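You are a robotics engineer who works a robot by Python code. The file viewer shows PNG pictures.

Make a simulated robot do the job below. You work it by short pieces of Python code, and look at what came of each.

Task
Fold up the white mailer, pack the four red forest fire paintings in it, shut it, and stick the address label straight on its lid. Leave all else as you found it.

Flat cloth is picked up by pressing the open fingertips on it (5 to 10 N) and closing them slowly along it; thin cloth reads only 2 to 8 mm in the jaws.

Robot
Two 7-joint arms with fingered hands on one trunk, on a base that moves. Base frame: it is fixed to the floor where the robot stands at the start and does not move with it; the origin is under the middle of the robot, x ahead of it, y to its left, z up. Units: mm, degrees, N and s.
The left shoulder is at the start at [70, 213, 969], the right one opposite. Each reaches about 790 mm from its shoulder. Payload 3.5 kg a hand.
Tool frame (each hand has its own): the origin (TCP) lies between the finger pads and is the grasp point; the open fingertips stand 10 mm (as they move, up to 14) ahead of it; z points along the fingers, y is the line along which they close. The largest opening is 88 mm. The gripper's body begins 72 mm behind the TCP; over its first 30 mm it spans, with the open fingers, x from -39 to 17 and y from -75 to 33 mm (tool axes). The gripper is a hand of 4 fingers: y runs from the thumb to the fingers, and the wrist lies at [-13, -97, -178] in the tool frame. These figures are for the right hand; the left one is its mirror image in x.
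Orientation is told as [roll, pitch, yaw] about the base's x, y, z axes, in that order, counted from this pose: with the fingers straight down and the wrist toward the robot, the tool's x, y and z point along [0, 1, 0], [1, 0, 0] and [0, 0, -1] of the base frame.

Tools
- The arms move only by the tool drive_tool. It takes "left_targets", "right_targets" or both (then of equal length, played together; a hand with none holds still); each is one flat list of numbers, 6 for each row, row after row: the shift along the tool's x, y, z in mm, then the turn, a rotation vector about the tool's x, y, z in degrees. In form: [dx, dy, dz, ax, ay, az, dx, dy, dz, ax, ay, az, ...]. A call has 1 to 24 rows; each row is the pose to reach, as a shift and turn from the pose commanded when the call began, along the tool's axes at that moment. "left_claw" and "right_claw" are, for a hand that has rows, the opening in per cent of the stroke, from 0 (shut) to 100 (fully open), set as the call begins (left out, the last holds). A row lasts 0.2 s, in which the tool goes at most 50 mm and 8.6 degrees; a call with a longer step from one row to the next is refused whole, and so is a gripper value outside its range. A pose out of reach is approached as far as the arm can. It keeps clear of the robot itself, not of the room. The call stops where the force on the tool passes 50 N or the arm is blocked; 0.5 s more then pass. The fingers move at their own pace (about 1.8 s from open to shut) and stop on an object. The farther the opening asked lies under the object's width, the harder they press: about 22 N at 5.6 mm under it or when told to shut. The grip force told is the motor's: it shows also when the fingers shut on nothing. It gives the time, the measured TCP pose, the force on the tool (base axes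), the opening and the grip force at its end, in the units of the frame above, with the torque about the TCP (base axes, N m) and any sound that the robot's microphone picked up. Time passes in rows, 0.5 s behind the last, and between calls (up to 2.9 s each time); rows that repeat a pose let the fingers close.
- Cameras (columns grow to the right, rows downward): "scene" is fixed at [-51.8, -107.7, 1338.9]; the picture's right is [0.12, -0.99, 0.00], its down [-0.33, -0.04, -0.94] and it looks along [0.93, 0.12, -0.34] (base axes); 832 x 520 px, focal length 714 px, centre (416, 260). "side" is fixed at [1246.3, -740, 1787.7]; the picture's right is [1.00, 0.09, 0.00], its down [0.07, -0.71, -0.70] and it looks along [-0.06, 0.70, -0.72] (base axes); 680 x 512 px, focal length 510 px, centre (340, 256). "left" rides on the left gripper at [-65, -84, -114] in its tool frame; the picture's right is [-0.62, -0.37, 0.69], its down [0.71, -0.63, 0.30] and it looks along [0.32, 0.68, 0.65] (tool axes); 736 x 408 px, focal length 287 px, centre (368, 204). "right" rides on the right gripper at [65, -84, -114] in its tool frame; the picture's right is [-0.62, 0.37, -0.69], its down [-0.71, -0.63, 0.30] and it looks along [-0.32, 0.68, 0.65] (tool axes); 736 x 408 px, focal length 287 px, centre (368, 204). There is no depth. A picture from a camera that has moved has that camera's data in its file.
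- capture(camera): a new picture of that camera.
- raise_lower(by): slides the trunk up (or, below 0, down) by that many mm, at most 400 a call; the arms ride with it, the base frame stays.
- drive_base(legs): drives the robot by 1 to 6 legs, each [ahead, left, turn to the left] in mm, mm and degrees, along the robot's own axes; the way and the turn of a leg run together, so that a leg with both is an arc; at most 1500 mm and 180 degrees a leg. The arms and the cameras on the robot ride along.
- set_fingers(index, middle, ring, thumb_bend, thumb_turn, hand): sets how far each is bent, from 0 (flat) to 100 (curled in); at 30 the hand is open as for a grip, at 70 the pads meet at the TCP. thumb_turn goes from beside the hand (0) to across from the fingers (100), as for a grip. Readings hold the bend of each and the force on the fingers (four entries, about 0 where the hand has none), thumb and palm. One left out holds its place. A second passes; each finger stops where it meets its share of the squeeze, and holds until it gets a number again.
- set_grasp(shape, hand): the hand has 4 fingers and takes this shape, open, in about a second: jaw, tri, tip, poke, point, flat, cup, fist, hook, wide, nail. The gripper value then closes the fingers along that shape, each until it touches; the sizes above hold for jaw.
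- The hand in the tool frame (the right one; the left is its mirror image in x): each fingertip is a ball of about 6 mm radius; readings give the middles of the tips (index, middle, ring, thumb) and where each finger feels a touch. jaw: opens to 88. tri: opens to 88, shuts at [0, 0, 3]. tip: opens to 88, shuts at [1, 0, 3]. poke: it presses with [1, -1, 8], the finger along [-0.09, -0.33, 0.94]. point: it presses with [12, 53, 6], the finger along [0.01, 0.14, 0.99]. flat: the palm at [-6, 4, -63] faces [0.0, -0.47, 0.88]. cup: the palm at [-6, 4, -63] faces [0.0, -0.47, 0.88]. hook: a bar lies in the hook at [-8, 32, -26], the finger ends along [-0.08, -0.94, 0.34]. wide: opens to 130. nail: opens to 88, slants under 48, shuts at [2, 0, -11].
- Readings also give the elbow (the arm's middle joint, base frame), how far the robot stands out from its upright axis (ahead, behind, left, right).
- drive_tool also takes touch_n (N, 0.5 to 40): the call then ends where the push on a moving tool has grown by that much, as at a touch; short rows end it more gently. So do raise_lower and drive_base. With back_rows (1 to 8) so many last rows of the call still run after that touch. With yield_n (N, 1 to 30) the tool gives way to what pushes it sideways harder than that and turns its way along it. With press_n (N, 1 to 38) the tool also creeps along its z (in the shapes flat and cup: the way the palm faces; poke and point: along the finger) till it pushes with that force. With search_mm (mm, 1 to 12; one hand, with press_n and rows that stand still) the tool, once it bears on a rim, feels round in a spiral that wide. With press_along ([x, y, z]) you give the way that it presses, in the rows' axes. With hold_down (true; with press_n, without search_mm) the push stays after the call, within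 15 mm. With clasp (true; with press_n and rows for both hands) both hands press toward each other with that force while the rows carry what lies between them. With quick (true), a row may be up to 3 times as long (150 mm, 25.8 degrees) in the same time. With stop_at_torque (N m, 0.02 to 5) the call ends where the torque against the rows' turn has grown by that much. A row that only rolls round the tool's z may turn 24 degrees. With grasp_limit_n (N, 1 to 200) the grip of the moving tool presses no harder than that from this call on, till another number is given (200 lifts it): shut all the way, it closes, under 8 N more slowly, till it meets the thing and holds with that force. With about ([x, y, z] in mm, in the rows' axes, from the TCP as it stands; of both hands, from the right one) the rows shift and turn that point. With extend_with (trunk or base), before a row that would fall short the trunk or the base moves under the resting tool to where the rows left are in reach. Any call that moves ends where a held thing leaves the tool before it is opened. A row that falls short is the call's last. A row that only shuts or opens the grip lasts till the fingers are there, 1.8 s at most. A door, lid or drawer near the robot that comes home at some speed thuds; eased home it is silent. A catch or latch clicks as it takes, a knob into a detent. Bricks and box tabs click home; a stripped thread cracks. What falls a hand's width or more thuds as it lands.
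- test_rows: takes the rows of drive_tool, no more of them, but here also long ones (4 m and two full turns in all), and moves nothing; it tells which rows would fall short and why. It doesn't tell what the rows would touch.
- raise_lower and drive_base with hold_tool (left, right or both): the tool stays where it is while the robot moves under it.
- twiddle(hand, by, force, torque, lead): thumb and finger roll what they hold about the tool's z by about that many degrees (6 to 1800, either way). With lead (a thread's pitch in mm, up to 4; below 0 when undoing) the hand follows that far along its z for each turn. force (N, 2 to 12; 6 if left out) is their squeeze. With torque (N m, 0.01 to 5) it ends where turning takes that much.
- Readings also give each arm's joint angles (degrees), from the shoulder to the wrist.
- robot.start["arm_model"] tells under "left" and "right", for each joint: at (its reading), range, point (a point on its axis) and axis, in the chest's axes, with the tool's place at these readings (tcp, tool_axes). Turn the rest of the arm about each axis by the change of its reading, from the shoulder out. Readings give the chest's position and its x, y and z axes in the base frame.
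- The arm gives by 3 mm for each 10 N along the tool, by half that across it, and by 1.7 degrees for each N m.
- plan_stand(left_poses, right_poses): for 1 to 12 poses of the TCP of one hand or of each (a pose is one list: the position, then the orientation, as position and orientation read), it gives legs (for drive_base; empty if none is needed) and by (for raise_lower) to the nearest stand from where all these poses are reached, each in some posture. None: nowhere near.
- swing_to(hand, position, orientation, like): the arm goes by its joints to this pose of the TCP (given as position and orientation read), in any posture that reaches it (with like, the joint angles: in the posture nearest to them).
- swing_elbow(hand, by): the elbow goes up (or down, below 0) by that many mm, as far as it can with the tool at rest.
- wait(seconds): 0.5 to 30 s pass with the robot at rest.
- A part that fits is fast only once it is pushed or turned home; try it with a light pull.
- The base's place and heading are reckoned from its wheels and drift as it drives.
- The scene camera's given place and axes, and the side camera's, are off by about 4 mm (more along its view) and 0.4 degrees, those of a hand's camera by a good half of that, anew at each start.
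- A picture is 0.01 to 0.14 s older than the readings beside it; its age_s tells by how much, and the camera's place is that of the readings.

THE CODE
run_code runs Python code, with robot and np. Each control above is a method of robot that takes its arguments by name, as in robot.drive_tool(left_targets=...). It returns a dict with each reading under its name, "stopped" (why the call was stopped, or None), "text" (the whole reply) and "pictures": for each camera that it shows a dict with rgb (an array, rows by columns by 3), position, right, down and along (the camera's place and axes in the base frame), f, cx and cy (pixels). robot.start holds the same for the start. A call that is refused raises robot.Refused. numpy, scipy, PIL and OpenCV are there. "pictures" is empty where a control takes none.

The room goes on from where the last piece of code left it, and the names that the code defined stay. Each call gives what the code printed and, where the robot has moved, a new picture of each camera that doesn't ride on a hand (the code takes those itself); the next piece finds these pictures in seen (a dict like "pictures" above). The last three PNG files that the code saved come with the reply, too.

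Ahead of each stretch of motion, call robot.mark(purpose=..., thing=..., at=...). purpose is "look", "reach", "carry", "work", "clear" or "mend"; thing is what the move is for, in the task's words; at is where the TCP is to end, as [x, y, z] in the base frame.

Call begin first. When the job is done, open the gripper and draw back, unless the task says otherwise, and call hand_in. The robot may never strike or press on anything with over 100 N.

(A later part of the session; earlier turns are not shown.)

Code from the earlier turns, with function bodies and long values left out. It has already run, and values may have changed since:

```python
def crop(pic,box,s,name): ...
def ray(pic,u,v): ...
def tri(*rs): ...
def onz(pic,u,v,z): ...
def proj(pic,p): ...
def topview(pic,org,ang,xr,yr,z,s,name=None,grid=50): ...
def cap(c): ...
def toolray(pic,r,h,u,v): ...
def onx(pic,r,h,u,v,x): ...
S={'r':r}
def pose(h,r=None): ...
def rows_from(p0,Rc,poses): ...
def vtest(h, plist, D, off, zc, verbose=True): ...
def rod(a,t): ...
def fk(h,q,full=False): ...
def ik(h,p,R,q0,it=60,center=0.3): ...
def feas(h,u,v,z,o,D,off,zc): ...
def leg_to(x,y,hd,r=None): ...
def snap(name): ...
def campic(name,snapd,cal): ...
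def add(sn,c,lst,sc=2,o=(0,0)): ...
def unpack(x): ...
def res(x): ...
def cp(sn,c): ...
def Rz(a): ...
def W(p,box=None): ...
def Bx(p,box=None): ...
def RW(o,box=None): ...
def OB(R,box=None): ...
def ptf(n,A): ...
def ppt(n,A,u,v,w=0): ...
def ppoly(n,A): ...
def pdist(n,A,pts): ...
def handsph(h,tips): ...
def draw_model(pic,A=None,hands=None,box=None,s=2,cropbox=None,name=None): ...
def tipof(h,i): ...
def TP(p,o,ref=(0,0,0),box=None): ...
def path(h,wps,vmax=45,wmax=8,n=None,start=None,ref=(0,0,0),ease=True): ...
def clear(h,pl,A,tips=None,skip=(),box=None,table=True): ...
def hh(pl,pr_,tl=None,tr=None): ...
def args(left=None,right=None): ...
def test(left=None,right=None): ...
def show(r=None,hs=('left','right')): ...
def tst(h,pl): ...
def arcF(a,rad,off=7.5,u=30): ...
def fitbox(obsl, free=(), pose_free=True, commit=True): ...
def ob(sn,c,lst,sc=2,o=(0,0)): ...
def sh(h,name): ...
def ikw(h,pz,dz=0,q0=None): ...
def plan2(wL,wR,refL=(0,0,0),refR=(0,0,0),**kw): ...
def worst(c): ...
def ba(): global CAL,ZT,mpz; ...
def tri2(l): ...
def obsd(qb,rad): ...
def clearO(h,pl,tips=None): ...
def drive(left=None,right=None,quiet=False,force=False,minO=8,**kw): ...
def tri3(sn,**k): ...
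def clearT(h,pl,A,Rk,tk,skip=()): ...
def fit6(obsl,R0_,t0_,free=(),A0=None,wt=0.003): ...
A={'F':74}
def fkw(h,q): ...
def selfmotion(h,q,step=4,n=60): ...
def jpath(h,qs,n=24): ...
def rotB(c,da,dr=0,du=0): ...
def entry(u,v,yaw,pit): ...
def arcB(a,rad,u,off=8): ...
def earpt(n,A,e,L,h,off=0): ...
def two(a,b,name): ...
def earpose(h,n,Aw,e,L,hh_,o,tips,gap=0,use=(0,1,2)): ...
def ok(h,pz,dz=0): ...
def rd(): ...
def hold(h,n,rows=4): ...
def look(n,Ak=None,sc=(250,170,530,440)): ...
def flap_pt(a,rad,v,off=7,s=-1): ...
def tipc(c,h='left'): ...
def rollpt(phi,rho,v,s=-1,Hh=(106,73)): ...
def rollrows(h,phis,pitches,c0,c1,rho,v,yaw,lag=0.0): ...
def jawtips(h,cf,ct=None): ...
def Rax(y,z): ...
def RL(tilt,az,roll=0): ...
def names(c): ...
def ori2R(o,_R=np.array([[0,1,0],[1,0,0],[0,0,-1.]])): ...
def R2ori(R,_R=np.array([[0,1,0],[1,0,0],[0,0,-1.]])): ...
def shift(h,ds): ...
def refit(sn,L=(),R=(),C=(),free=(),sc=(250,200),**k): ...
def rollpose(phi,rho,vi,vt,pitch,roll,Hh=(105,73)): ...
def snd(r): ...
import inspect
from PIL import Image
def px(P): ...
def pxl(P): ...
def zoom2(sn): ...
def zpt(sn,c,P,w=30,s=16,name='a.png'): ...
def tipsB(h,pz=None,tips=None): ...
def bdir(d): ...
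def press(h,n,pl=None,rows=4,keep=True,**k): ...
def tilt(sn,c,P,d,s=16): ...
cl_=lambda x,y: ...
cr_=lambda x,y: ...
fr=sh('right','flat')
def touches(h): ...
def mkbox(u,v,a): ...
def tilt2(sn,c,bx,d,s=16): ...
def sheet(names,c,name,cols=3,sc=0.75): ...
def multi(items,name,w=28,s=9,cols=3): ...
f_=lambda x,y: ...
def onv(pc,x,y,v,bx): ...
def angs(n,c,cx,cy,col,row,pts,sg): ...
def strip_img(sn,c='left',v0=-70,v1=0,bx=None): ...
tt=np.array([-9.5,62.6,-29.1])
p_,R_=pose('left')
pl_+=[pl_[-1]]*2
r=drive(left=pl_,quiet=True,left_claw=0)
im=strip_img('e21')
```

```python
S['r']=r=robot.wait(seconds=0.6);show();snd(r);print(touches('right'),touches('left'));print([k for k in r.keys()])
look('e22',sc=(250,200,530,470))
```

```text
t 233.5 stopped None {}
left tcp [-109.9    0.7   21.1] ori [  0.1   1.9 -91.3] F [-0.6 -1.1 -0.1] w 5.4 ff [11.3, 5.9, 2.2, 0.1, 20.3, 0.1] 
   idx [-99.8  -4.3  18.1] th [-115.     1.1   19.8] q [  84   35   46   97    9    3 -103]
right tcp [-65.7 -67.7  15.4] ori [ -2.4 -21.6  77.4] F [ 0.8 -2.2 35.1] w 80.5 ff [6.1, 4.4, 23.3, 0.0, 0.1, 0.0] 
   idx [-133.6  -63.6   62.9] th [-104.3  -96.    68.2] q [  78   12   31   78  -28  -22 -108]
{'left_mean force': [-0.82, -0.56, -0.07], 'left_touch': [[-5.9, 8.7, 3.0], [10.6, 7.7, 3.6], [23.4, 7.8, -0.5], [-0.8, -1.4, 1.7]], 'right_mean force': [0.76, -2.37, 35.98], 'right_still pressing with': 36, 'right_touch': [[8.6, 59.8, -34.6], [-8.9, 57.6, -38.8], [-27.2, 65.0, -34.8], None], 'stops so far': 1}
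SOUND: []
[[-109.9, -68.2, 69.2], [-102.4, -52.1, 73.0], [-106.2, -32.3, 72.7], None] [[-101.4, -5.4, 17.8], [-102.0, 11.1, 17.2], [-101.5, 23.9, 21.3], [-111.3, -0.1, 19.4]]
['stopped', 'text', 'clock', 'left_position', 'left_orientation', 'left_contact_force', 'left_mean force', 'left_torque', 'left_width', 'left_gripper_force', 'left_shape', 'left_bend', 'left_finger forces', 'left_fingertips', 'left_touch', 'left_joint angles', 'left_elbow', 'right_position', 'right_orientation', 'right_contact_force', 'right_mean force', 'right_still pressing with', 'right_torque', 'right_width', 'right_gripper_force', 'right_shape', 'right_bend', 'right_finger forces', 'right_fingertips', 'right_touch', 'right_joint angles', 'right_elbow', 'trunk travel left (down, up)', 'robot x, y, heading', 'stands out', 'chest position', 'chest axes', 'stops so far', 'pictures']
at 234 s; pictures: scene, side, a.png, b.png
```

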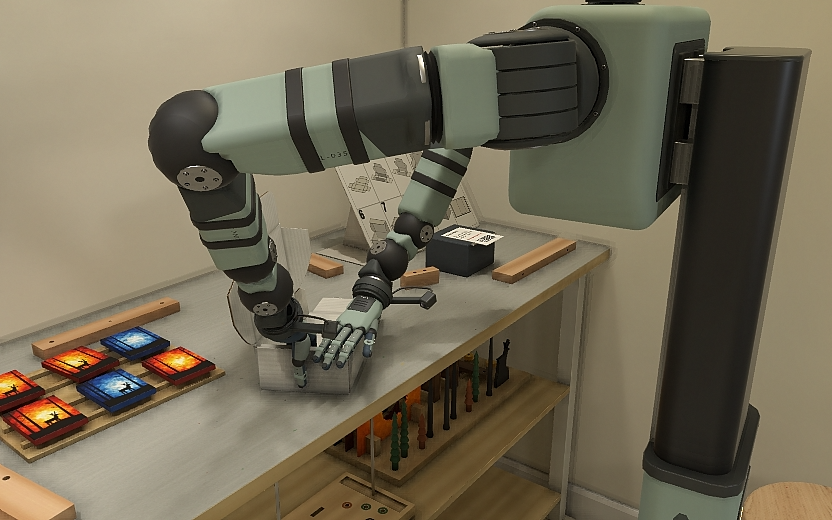

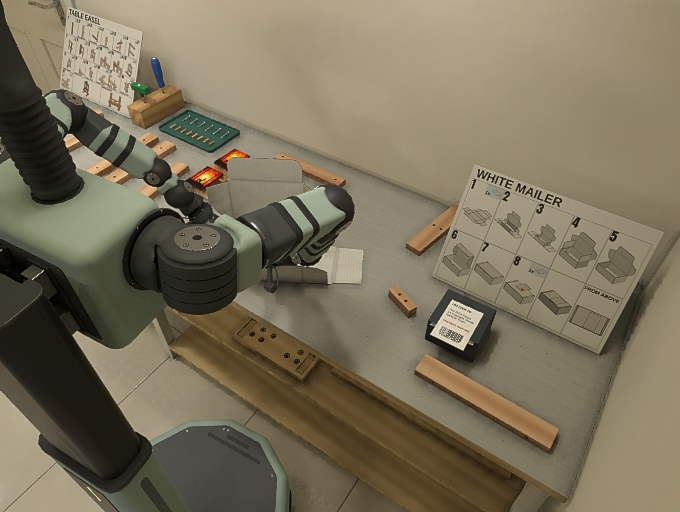

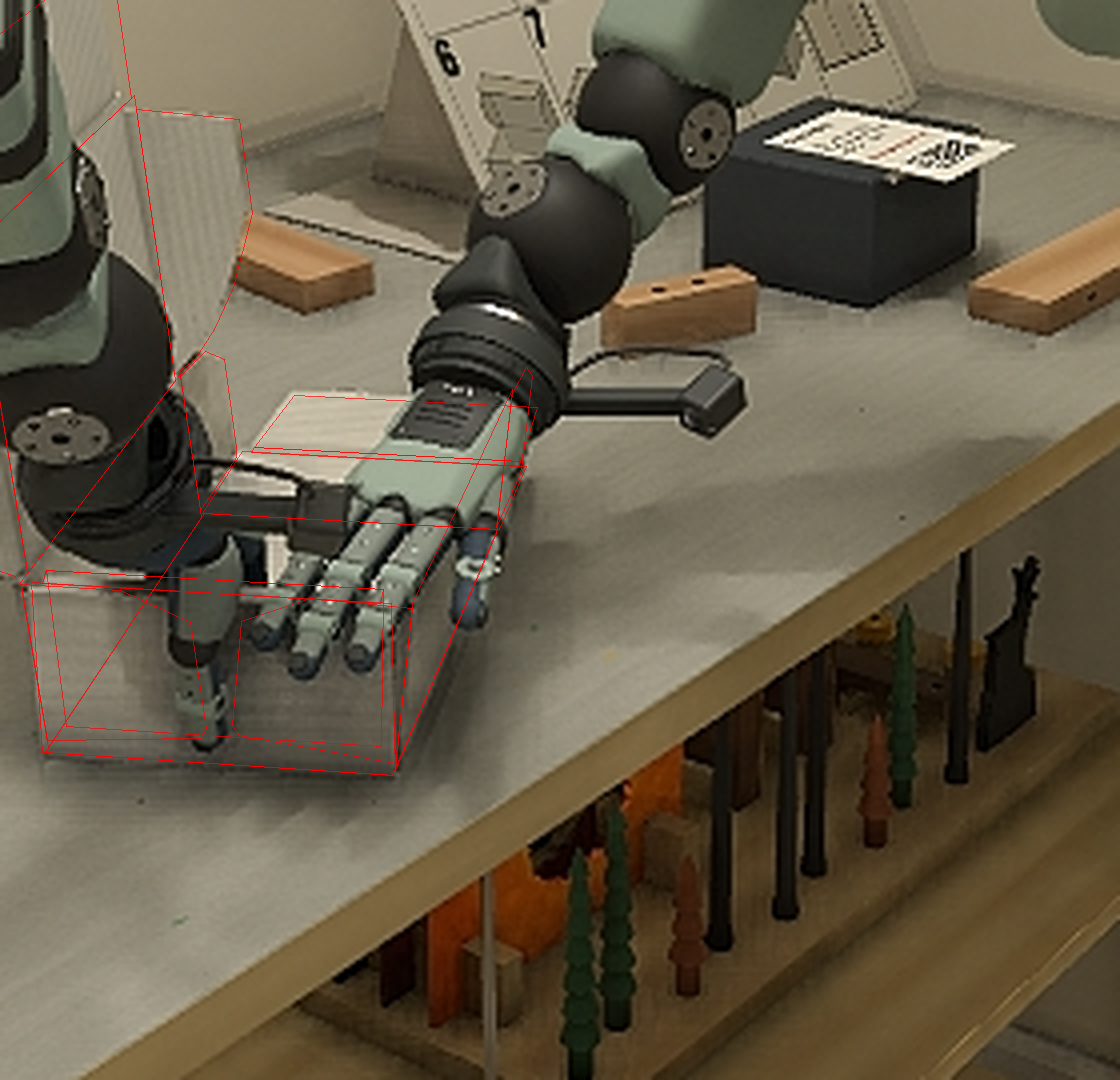

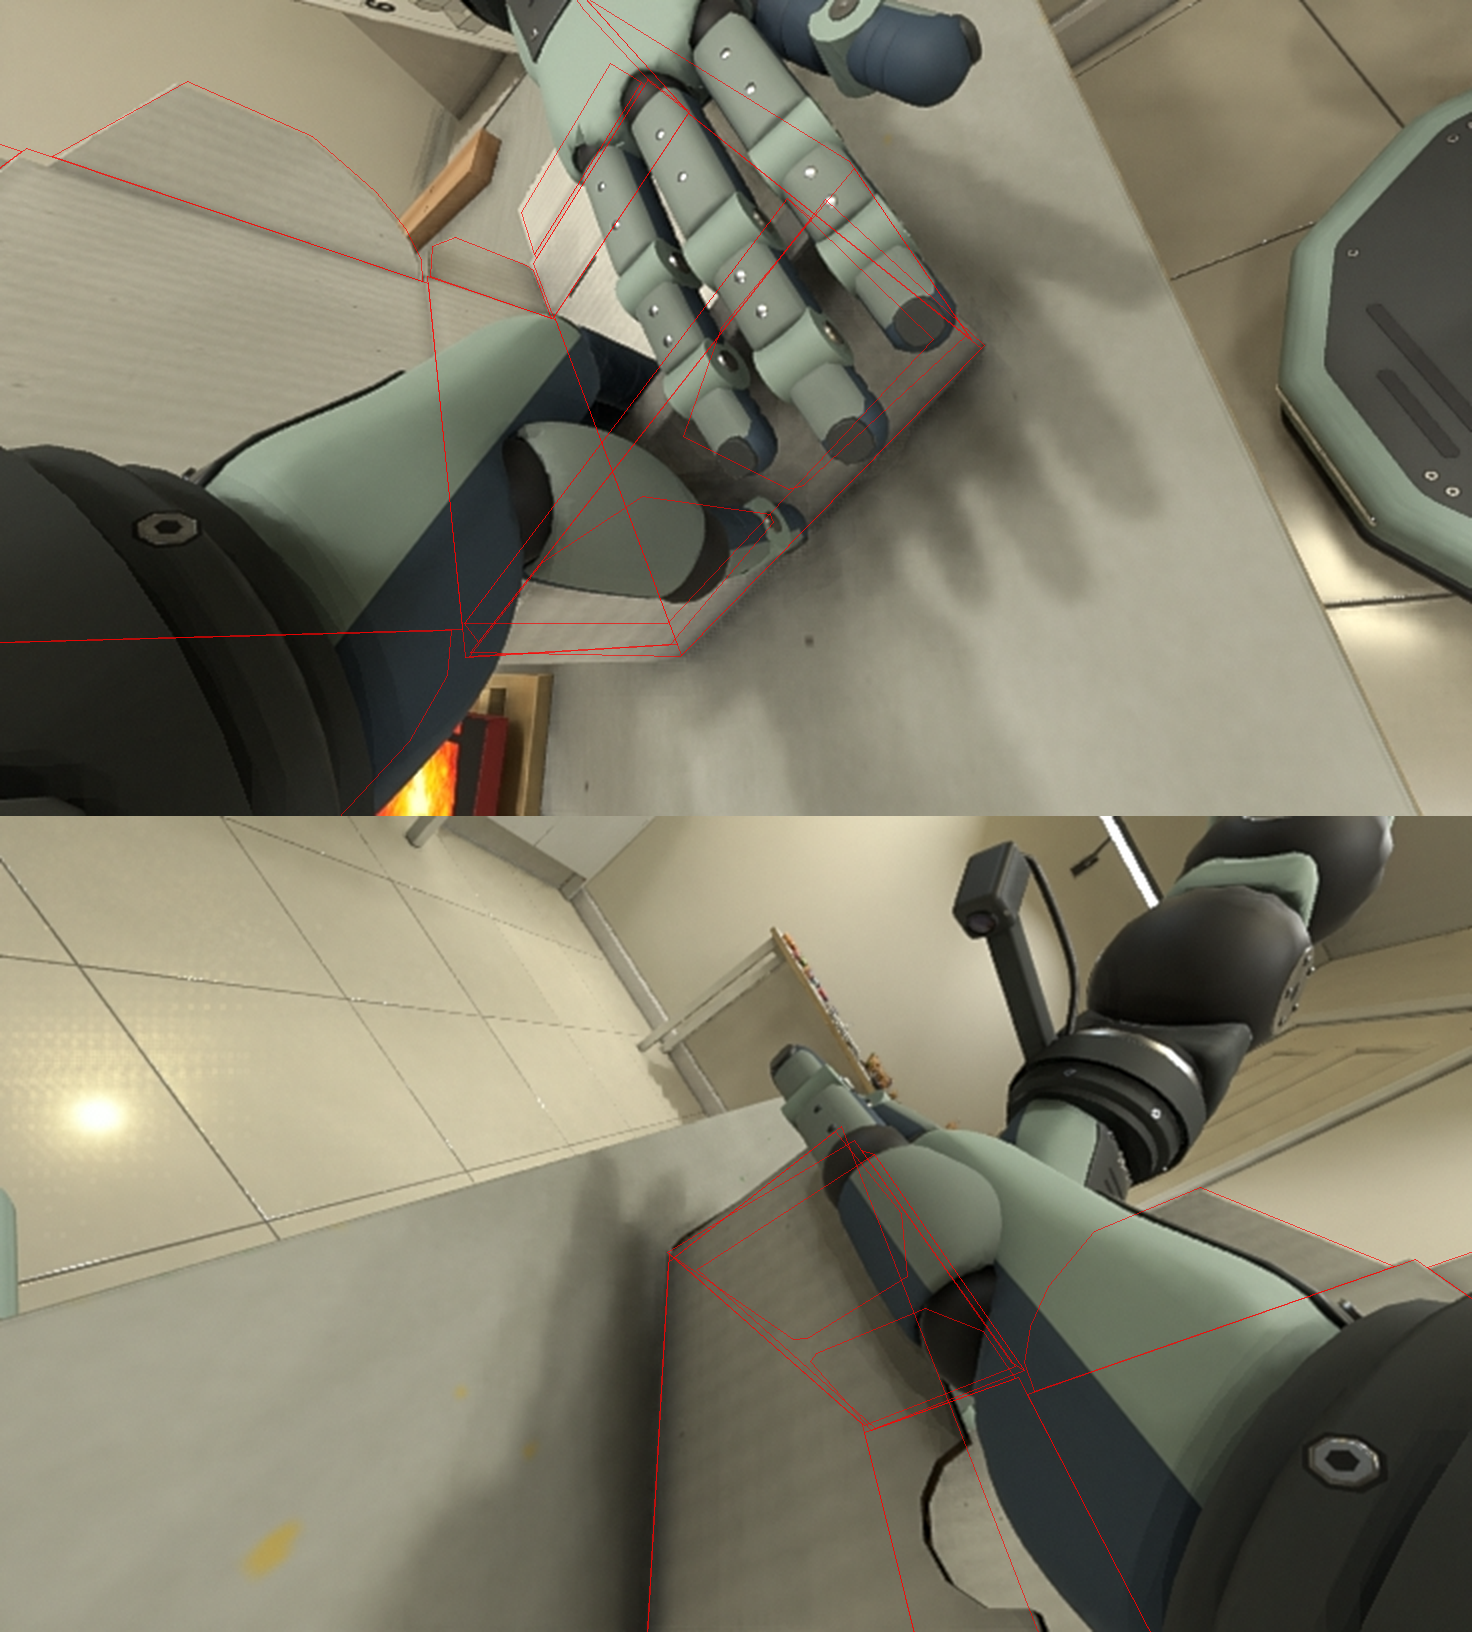

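```python
robot.mark(purpose='clear',thing='white mailer: let go of the top strip',at=W([-30,-66,85]).tolist())
r=drive(right=shift('right',[(0,0,6),(0,0,14),(0,0,26),(0,0,42),(2,0,58),(14,0,68),(32,0,72),(42,0,72)]),quiet=True);show();snd(r);print(touches('left'))
snap('e23')
r=drive(left=shift('left',[(0,0,0)]*3),quiet=True,left_claw=30);show();snd(r);print(touches('left'),tipsB('left'))
look('e24',sc=(250,200,530,470))
im=np.vstack([strip_img('e23'),strip_img('e24')]);Image.fromarray(im).resize((im.shape[1]*2,im.shape[0]*2)).save('c.png')
```

```text
t 236.2 stopped None {}
left tcp [-108.3    3.1   22.3] ori [  0.    1.8 -91.3] F [0.2 0.6 1.8] w 4.8 ff [15.1, 5.6, 1.6, 0.0, 22.2, 0.0] 
   idx [-98.1  -4.9  19.3] th [-112.4    2.4   20.8] q [  84   35   46   97    9    4 -103]
right tcp [-23.  -69.7  70.1] ori [ -0.  -17.2  76.2] F [-0.5 -0.5 -0.2] w 0.0 ff [0.0, 0.0, 0.1, 0.0, 0.1, 0.0] 
   idx [-95.2 -61.9 114.7] th [-65.1 -94.8 121.7] q [  92   17   27   90  -24  -21 -105]
{'left_touch': [[-7.1, 7.5, 2.6], [8.5, 6.1, 2.6], [23.0, 5.6, -1.1], [-1.5, -0.9, 2.1]], "right joints allow a turn about the tool's z of": [330.0, -100.0], 'stops so far': 1}
SOUND: []
[[-101.0, -4.2, 19.4], [-102.1, 11.4, 19.5], [-102.1, 25.9, 23.2], [-109.3, 1.6, 20.2]]
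t 239.4 stopped None {}
left tcp [-110.1    1.6   21.6] ori [  0.    1.8 -91.4] F [ 0.7  0.  -0.2] w 27.1 ff [0.6, 0.1, 0.0, 0.0, 0.4, 0.1] 
   idx [-91.6  -3.5  18.1] th [-130.8    1.8   19.6] q [  84   36   46   98    9    4 -103]
right tcp [-23.  -69.7  69.9] ori [ -0.  -17.2  76.2] F [-0.2 -0.4  0. ] w 0.0 ff [0.1, 0.0, 0.0, 0.1, 0.1, 0.0] 
   idx [-95.2 -61.9 114.5] th [-65.1 -94.8 121.5] q [  92   17   27   90  -24  -21 -105]
{'left_mean force': [0.37, 0.08, 0.6], 'left_touch': [[-5.1, 14.4, 4.8], None, None, [0.1, -14.4, 1.8]], 'right_mean force': [0.05, 0.15, -0.12], "left joints allow a turn about the tool's z of": [130.0, -80.0], 'stops so far': 1}
SOUND: []
[[-96.0, -3.9, 16.3], None, None, [-124.5, 2.0, 20.2]] [[ -91.6   -3.5   18.1]
 [ -90.8    9.8   16.6]
 [ -89.    23.9   21.6]
 [-130.8    1.8   19.6]]
at 239 s; pictures: scene, side, a.png, b.png, c.png
```

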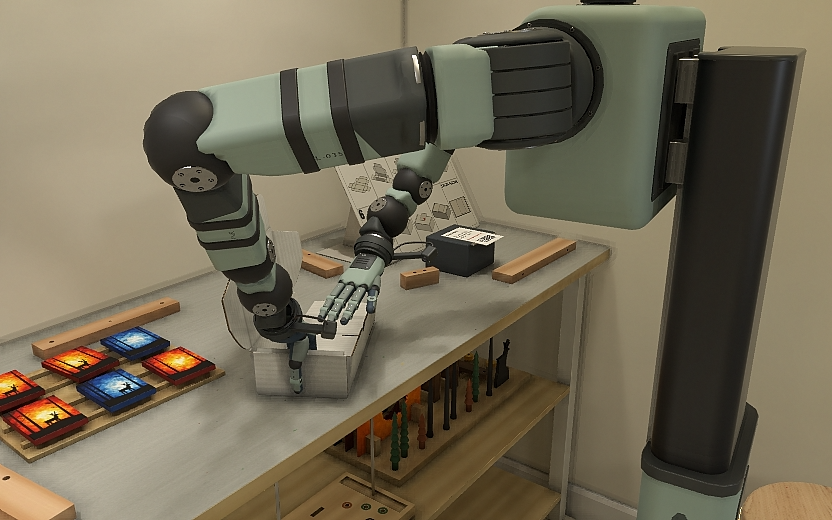

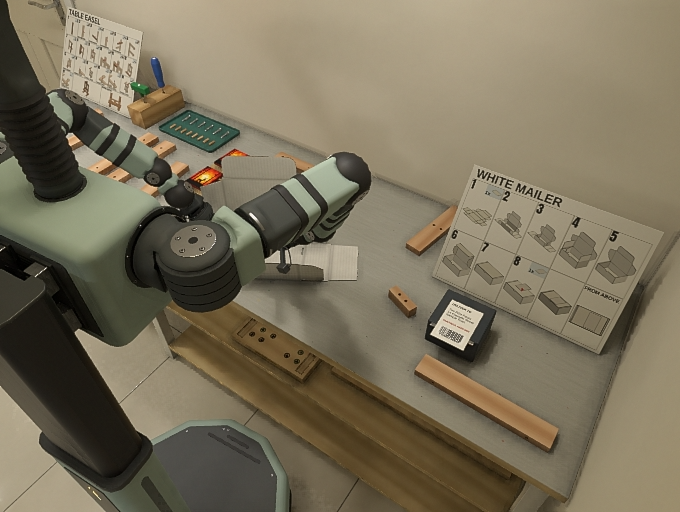

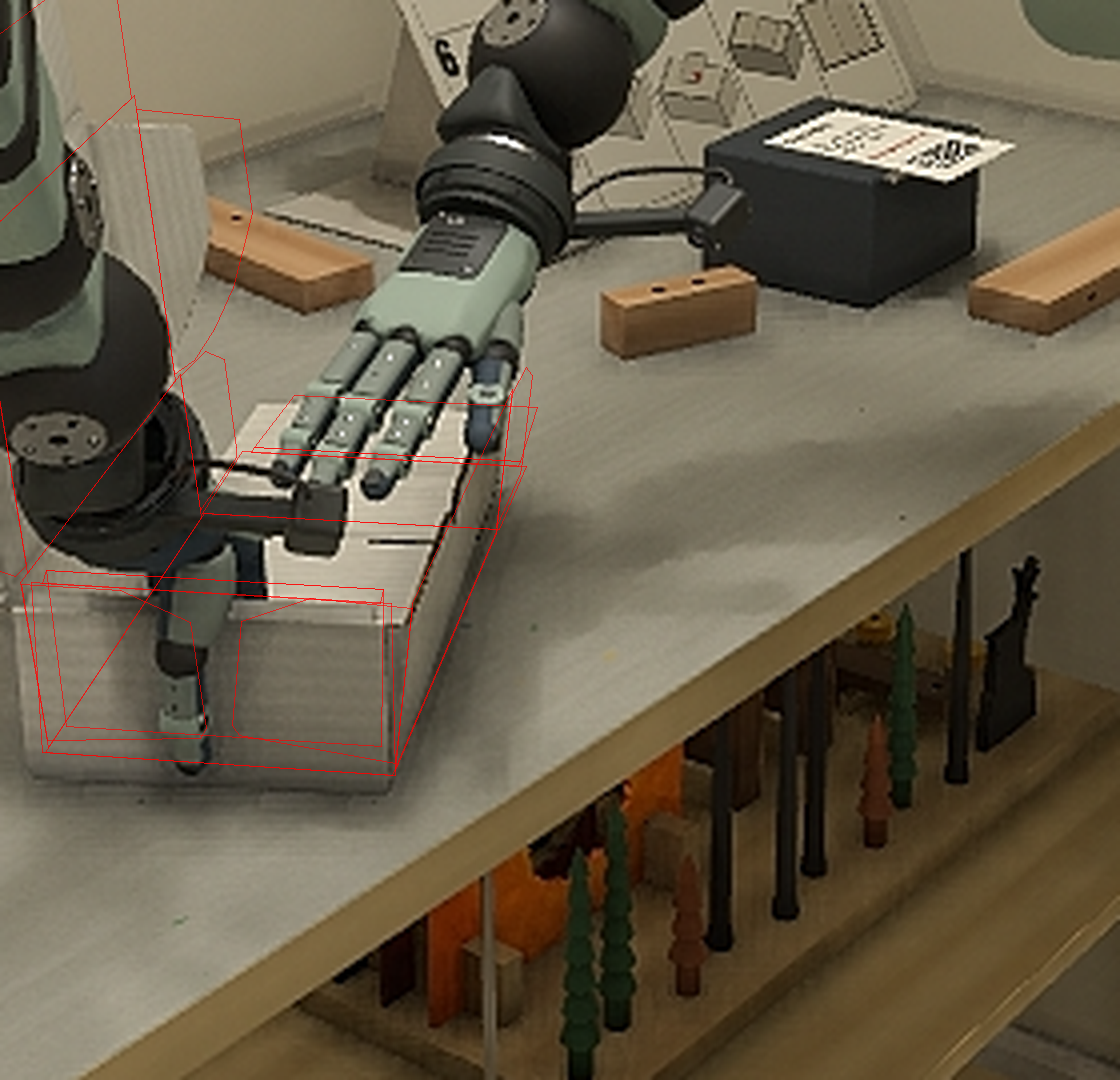

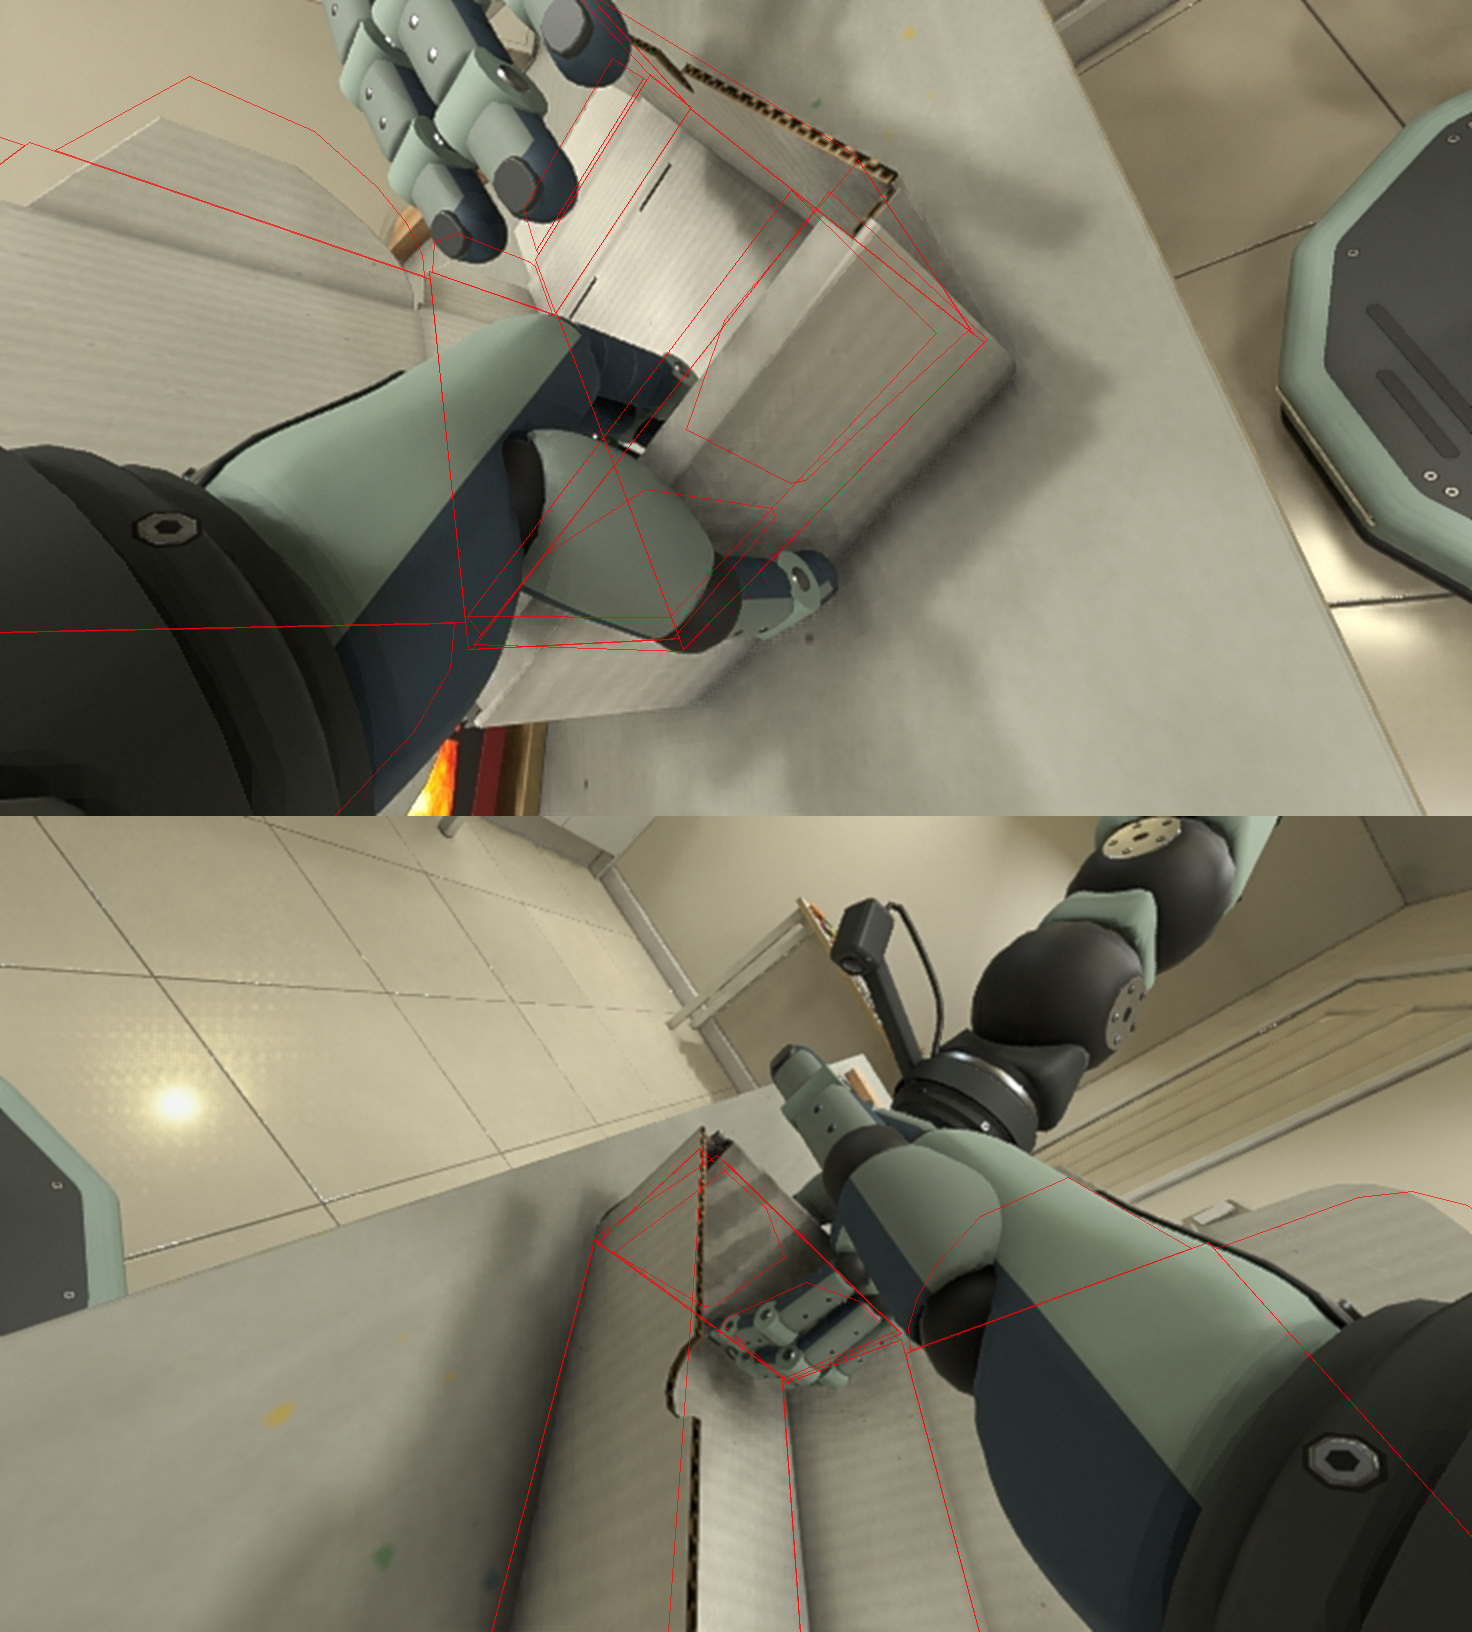

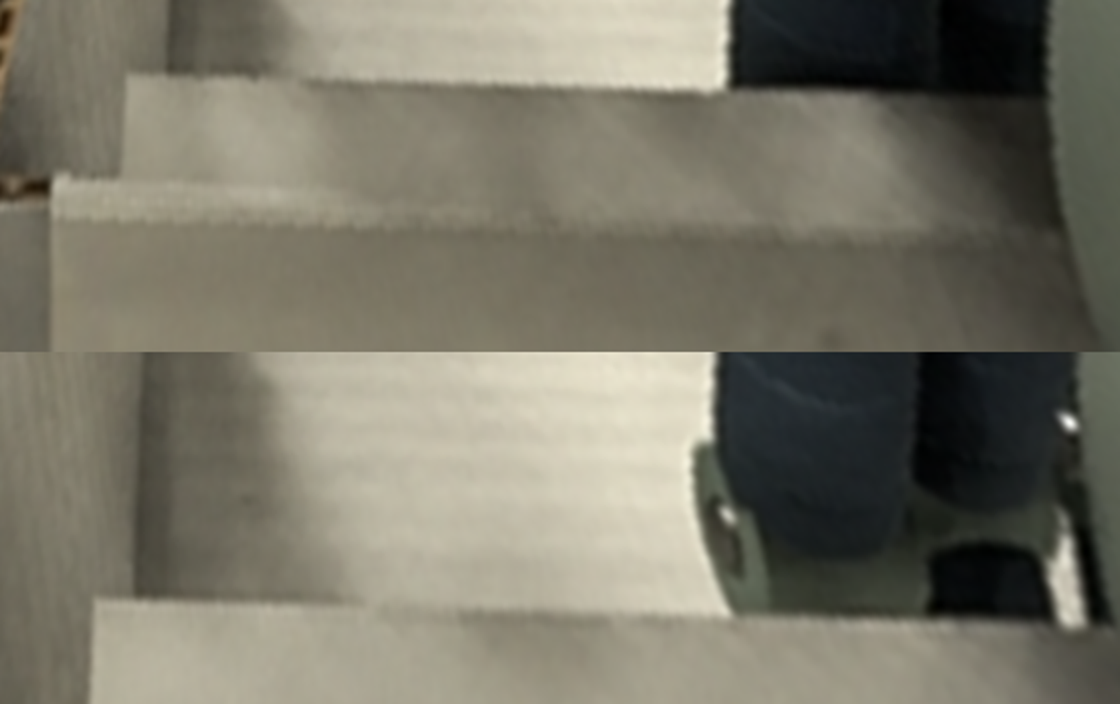

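```python
refit('e24',L=[('ol',-109,-68,1014,368),('ol',-179,-68,877,226),('ol',-179,68,478,725),('ol',-109,68,690,706),('F',-105,-137,897,178)],R=[('ol',-109,-68,597,1222),('F',-105,-137,703,1128)],C=[('ol',-109,-68,390,793),('ol',-109,68,33,776),('ir',250.5,61,258,405)],free=('ol','F'))
A.update(tl=78,il=84)
def camof(h,pz):
    m=1 if h=='right' else -1;p,R=pz
    return dict(position=p+R@np.array([65*m,-84,-114.]),right=R@np.array([-.62,.37*m,-.69*m]),down=R@np.array([-.71*m,-.63,.3]),along=R@np.array([-.32*m,.68,.65]),f=287,cx=368,cy=204)
def visible(h,pz,Pb,tips,other=None):
    c=camof(h,pz);Pw=W(np.array(Pb,float));q=proj(c,Pw[None])[0]
    if (Pw-c['position'])@c['along']<10 or not(25<q[0]<711 and 25<q[1]<383): return False
    seg=c['position']+np.linspace(.12,.95,40)[:,None]*(Pw-c['position'])
    nm,cs,rad=handsph(h,tips);k=np.array([n!='cam' for n in nm]);cs=pz[0]+cs@pz[1].T
    if (np.linalg.norm(seg[:,None]-cs[None,k],axis=2)-rad[k]).min()<4: return False
    sb=Bx(seg)
    for n in('F','B','lid'):
        if pdist(n,A,sb).min()<3: return False
    return True
rng=np.random.default_rng(0);res=[]
tg=[(-102,-42,2),(-102,-22,2)]
for i in range(9000):
    o=(rng.uniform(-40,30),rng.uniform(-25,40),rng.uniform(10,120));cp_=np.array([rng.uniform(-40,110),rng.uniform(-110,20),rng.uniform(90,220)])
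    R=RW(o);pz=(W(cp_)-R@np.array([65,-84,-114.]),R);d=np.linalg.norm(cp_-tg[0])
    if d>250 or not all(visible('right',pz,t,fr) for t in tg): continue
    if clear('right',[pz],A,fr)[0][0]<8 or hh([pose('left')],[pz],tr=fr)[0][0]<10: continue
    res.append((d,np.round(o),cp_.round(),pz))
res.sort(key=lambda x:x[0])
for x in res[:10]: print(round(x[0]),x[1],x[2],Bx(x[3][0]).round(),ok('right',x[3]))
```

```text
box in BOX0 [-150.9   44.8    0. ] 27.51 {'ol': np.float64(89.1), 'F': np.float64(81.4)} res [ 2.5 -0.4 -1.1  1.2  1.7  0.1  4.8 -2.4 -0.4 -0.4  0.9 -0.4  0.3 -0.7 -0.6 -0.3 -1.5 -0.3 -0.2  0.3]
197 [ 28. -20.  96.] [ 31. -93. 138.] [ -93. -102.   44.] ([70, -8, 34, 42, -19, -75, -89], 0, 15)
202 [ 16.  -6. 102.] [ 16. -96. 157.] [-86. -85.  40.] ([84, -10, 31, 61, -4, -55, -104], 0, 13)
212 [  8. -13. 112.] [ 27. -79. 166.] [-92. -75.  66.] ([85, -10, 27, 59, -18, -60, -105], 0, 13)
219 [ 4. 15. 28.] [ -10. -102.  191.] [ 16. -32.  55.] ([91, 10, 50, 88, 29, 3, -64], 0, 33)
219 [ -8. -16. 116.] [ 77. -83. 121.] [-56. -58.  45.] ([81, -5, 19, 55, -38, -54, -109], 0, 18)
219 [25.  9. 16.] [   1. -106.  185.] [ -6. -42.  43.] ([86, 18, 45, 89, 8, 0, -51], 0, 41)
220 [  4. -17. 114.] [  59. -100.  140.] [-69. -94.  52.] ([84, -6, 22, 61, -29, -58, -107], 0, 17)
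223 [  2.  -4. 112.] [  24. -105.  175.] [-85. -84.  66.] ([94, -8, 31, 76, -4, -43, -119], 0, 15)
226 [28. 16. 24.] [ 21. -74. 189.] [  7. -33.  39.] ([85, 13, 46, 75, 14, -19, -52], 0, 36)
229 [ 7. 26. 12.] [-39. -98. 215.] [  6. -64.  70.] ([94, 8, 52, 92, 41, 2, -40], 0, 31)
at 239 s; pictures: a.png, b.png
```

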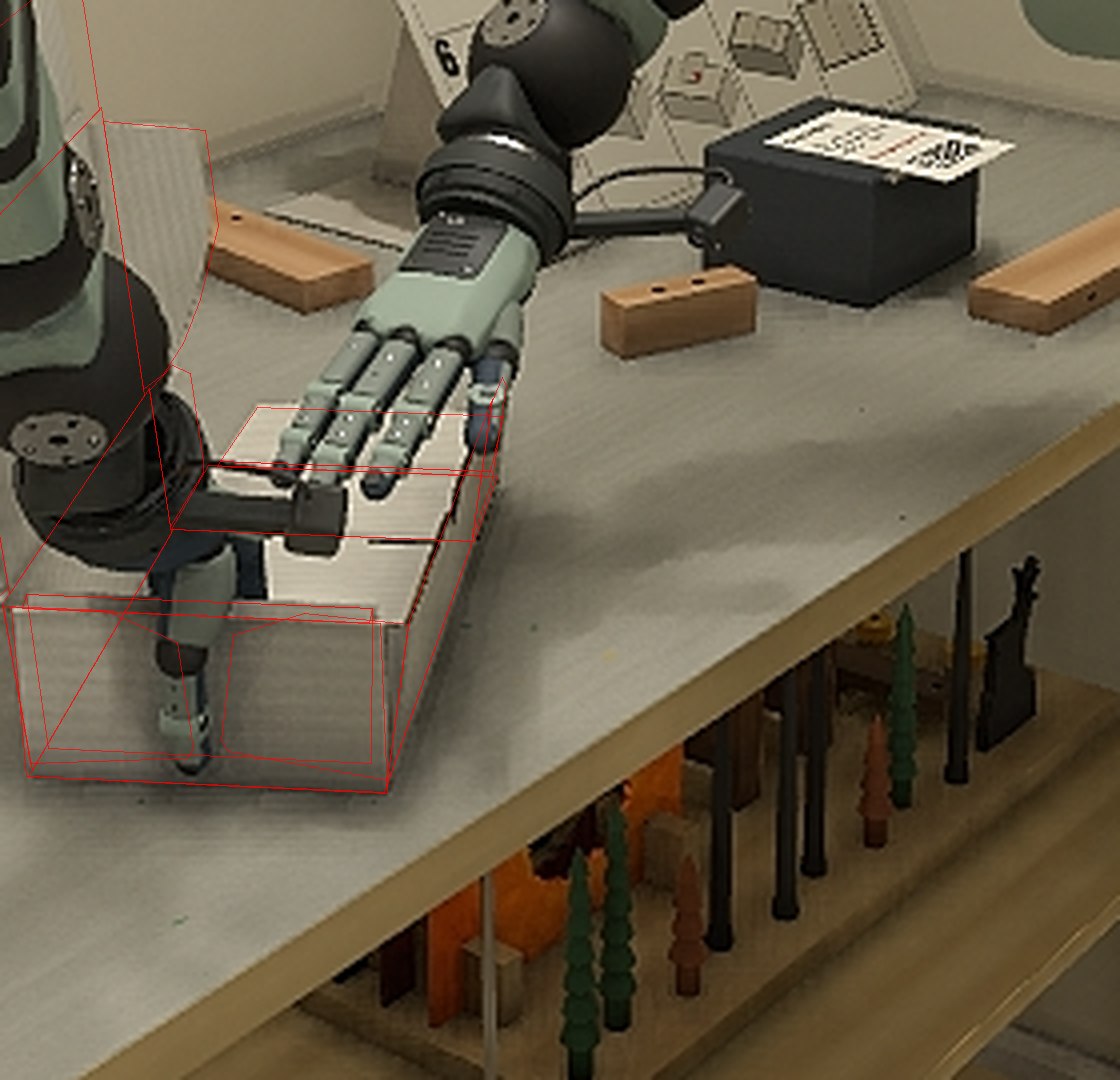

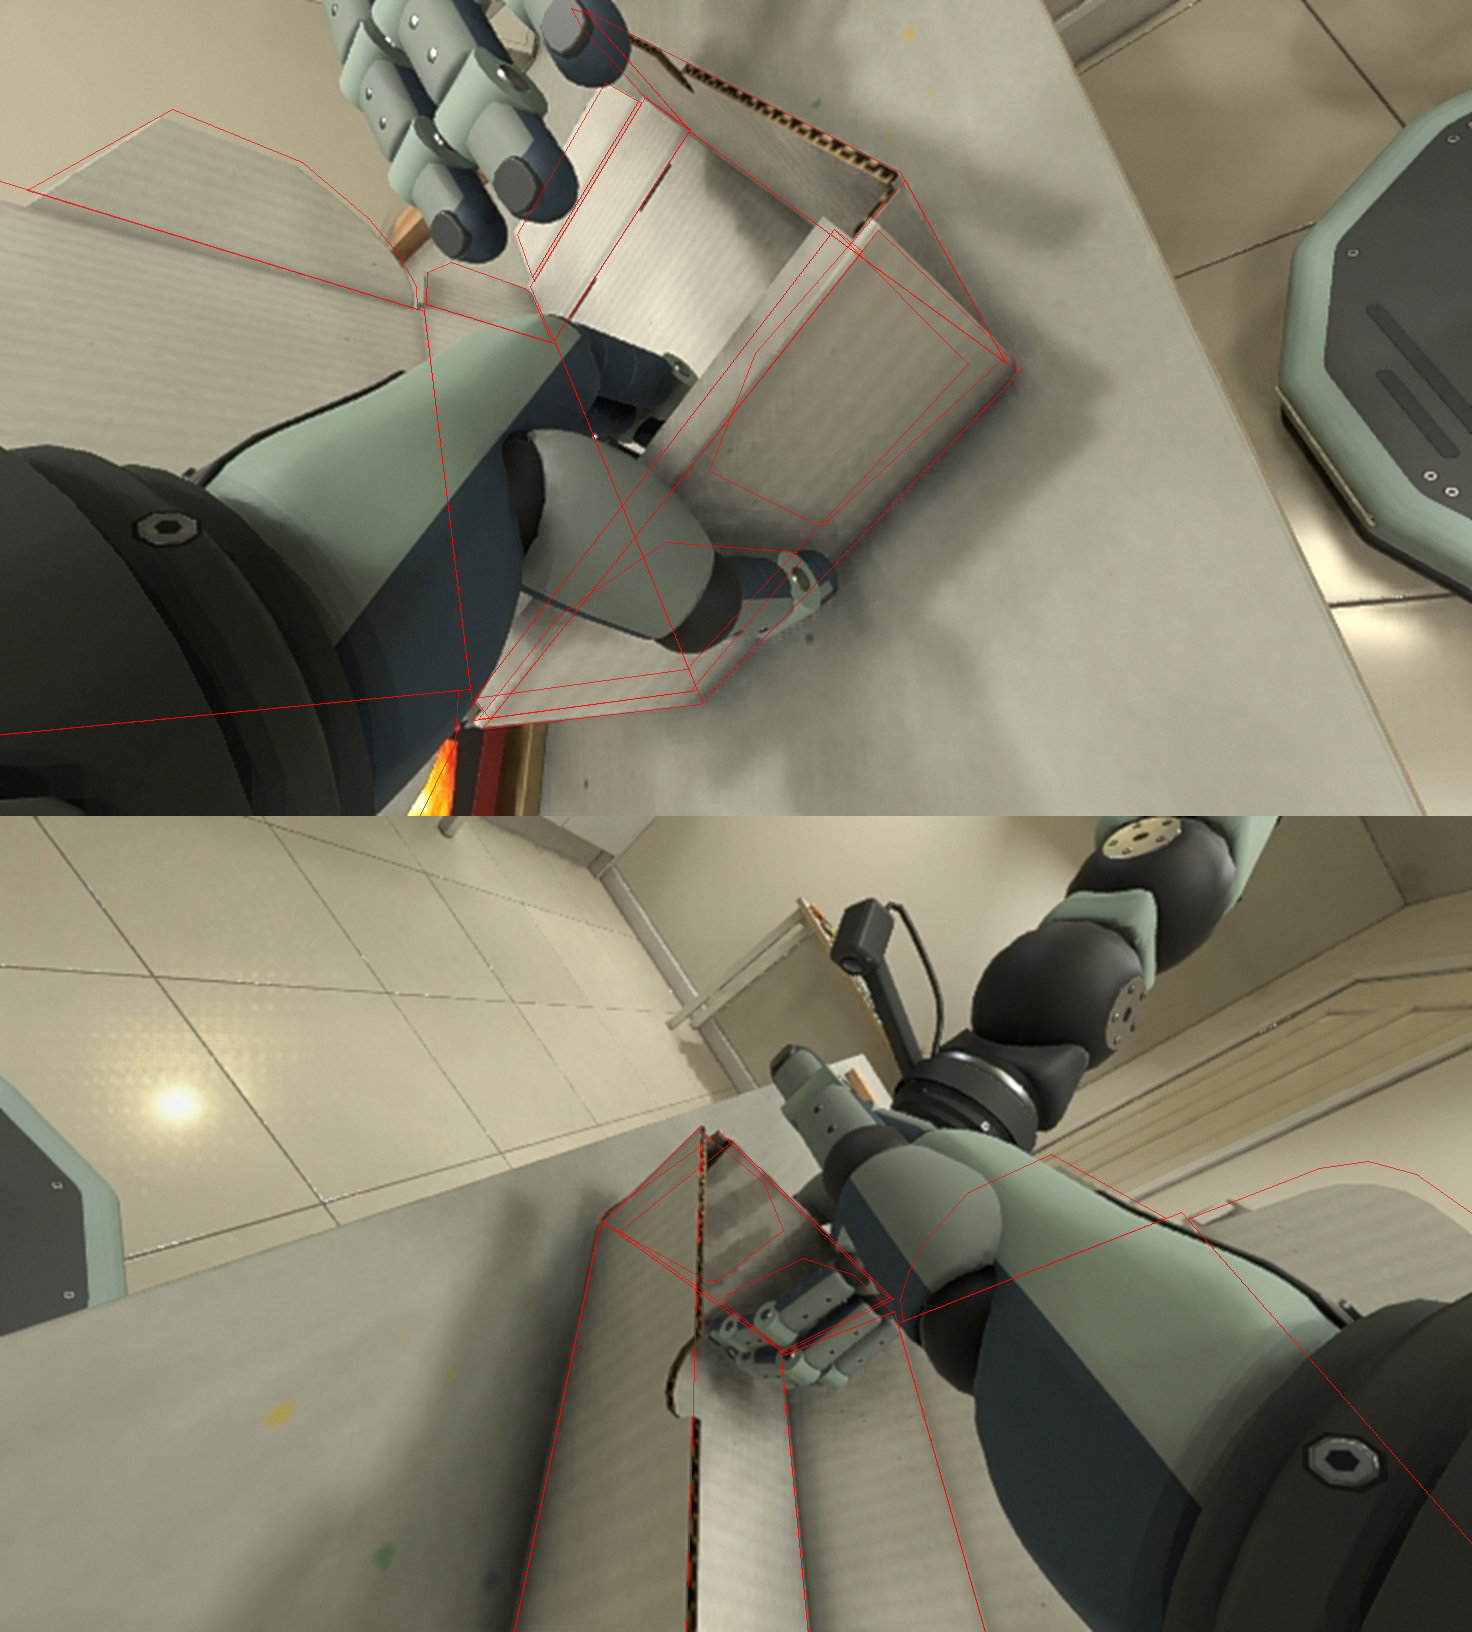

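```python
res=[]
for i in range(5000):
    o=(rng.uniform(5,40),rng.uniform(-25,10),rng.uniform(80,110));cp_=np.array([rng.uniform(-10,50),rng.uniform(-100,-50),rng.uniform(110,170)])
    R=RW(o);pz=(W(cp_)-R@np.array([65,-84,-114.]),R);d=np.linalg.norm(cp_-tg[0])
    if d>200 or not all(visible('right',pz,t,fr) for t in [(-102,-48,2),(-102,-22,2),(-85,-40,5)]): continue
    if clear('right',[pz],A,fr)[0][0]<6 or hh([pose('left')],[pz],tr=fr)[0][0]<10: continue
    res.append((d,np.round(o),cp_.round(),pz))
res.sort(key=lambda x:x[0])
for x in res[:8]: print(round(x[0]),x[1],x[2],Bx(x[3][0]).round(),ok('right',x[3]),clear('right',[x[3]],A,fr),hh([pose('left')],[x[3]],tr=fr),tipsB('right',x[3],fr)[[2,3]].round().tolist())
```

```text
189 [  6. -15. 108.] [ 28. -93. 130.] [-95. -77.  35.] ([80, -9, 26, 57, -21, -56, -106], 0, 14) [(13, 'th', 'F')] [(13, 'palm', 'palm')] [[-176.0, -72.0, 72.0], [-118.0, -117.0, 89.0]]
192 [  9.  -6. 109.] [ 10. -99. 146.] [-96. -86.  34.] ([85, -11, 30, 64, -4, -50, -113], 0, 12) [(15, 'th', 'F')] [(14, 'palm', 'ring0')] [[-182.0, -82.0, 58.0], [-127.0, -126.0, 83.0]]
196 [  6. -18. 104.] [ 47. -91. 120.] [-80. -67.  32.] ([76, -6, 27, 50, -28, -59, -101], 0, 17) [(7, 'ring', 'ol')] [(10, 'palm', 'palm')] [[-158.0, -55.0, 74.0], [-103.0, -104.0, 88.0]]
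197 [ 10. -15. 109.] [ 31. -87. 140.] [-90. -82.  42.] ([80, -10, 26, 54, -21, -61, -103], 0, 13) [(18, 'ring', 'ol')] [(15, 'palm', 'palm')] [[-171.0, -78.0, 77.0], [-113.0, -120.0, 97.0]]
200 [  9. -11. 103.] [ 11. -98. 157.] [-103.  -77.   53.] ([85, -8, 33, 65, -9, -50, -107], 0, 15) [(32, 'th', 'F')] [(15, 'ring0', 'palm')] [[-186.0, -65.0, 83.0], [-133.0, -113.0, 106.0]]
200 [  7. -23. 106.] [ 49. -80. 127.] [-85. -65.  48.] ([73, -5, 31, 44, -30, -68, -98], 0, 18) [(25, 'ring', 'tl')] [(10, 'palm', 'palm')] [[-160.0, -55.0, 95.0], [-102.0, -101.0, 107.0]]
at 239 s; pictures: none, as the robot has not moved
```

```python
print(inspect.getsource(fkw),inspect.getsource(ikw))
R=RW((7,-13,104));pzv=(W([30,-94,142])-R@np.array([65,-84,-114.]),R)
pl_=path('right',[TP((-45,-84,66),(4,-15,90)),pzv])
print([visible('right',pzv,t,fr) for t in [(-102,-48,2),(-102,-22,2),(-85,-40,5)]],clear('right',pl_,A,fr),hh([pose('left')],pl_,tr=fr))
print(robot.test_rows(**args(None,pl_))['text']);print('wrist',Bx(pzv[0]+pzv[1]@np.array([-13,-97,-178.])),'elbow now',Bx(S['r']['right_elbow']))
```

```text
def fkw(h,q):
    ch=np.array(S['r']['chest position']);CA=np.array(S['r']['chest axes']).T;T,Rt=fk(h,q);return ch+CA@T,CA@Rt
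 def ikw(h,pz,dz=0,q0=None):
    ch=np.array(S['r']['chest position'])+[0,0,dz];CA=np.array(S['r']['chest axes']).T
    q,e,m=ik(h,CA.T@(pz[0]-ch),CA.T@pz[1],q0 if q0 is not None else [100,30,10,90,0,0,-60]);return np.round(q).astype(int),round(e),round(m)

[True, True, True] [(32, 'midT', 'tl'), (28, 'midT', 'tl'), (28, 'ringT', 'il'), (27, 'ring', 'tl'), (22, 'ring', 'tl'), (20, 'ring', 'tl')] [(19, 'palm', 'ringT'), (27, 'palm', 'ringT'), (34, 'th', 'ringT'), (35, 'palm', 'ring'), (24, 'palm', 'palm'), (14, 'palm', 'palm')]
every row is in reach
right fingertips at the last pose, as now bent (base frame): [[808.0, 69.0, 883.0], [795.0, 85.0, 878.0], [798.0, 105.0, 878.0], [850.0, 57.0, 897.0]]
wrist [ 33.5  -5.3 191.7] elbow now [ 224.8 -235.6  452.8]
at 239 s; pictures: scene, side
```

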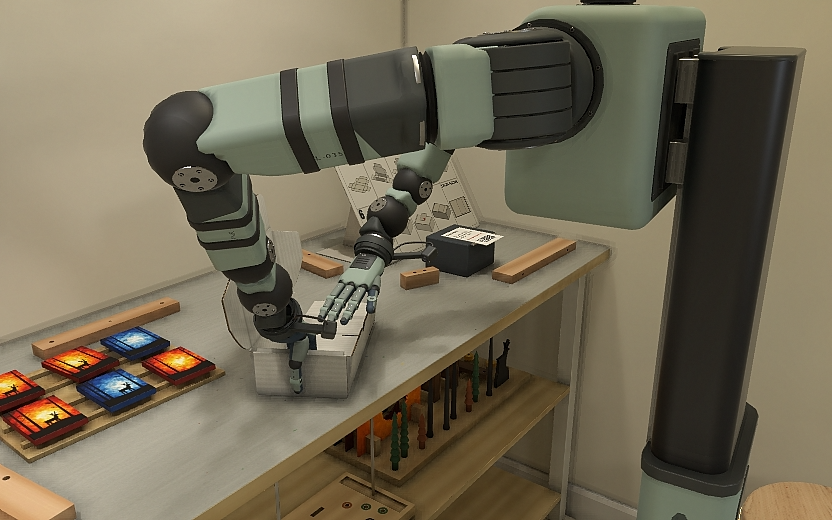

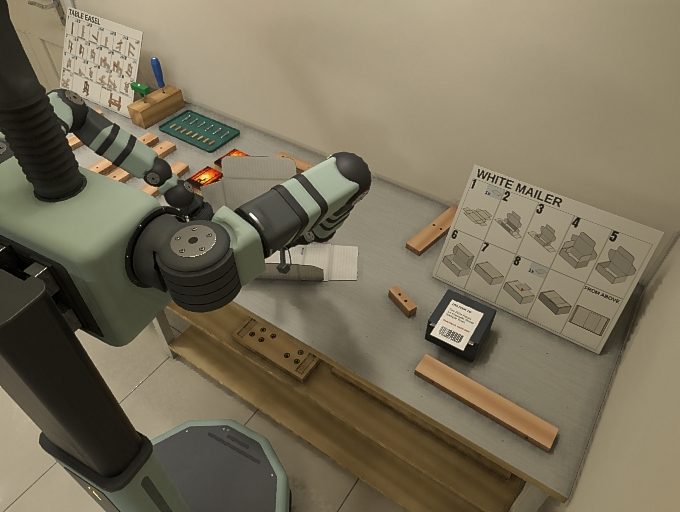

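```python
robot.mark(purpose='look',thing='white mailer: tab and slot of the left side wall',at=pzv[0].tolist())
r=drive(right=pl_,quiet=True);show();snap('e25')
zpt('e25','right',(-98,-30,8),w=60,s=10,name='a.png');zoom2('e25')
```

```text
t 241.2 stopped None {}
left tcp [-94.9   0.5  21.6] ori [  0.    1.8 -93.6] F [-0.6 -0.6  0.2] w 27.1 ff [0.4, 0.3, 0.1, 0.1, 0.8, 0.0] 
   idx [-75.3  -6.4  17.6] th [-114.6    1.6   20.3] q [  84   36   46   98    9    4 -103]
right tcp [-89.9 -69.8  43.5] ori [  7.1 -13.  104. ] F [-0.2 -0.4 -0.2] w 0.0 ff [0.0, 0.0, 0.0, 0.1, 0.0, 0.0] 
   idx [-160.9  -94.6   83.7] th [-119.5 -107.4   96.3] q [  83   -8   27   60  -19  -52 -104]
{'left_touch': [[-4.5, 14.6, 4.1], None, None, [1.1, -14.2, 2.2]], "right joints allow a turn about the tool's z of": [160.0, -40.0], 'stops so far': 1}
at 241 s; pictures: scene, side, a.png, b.png
```

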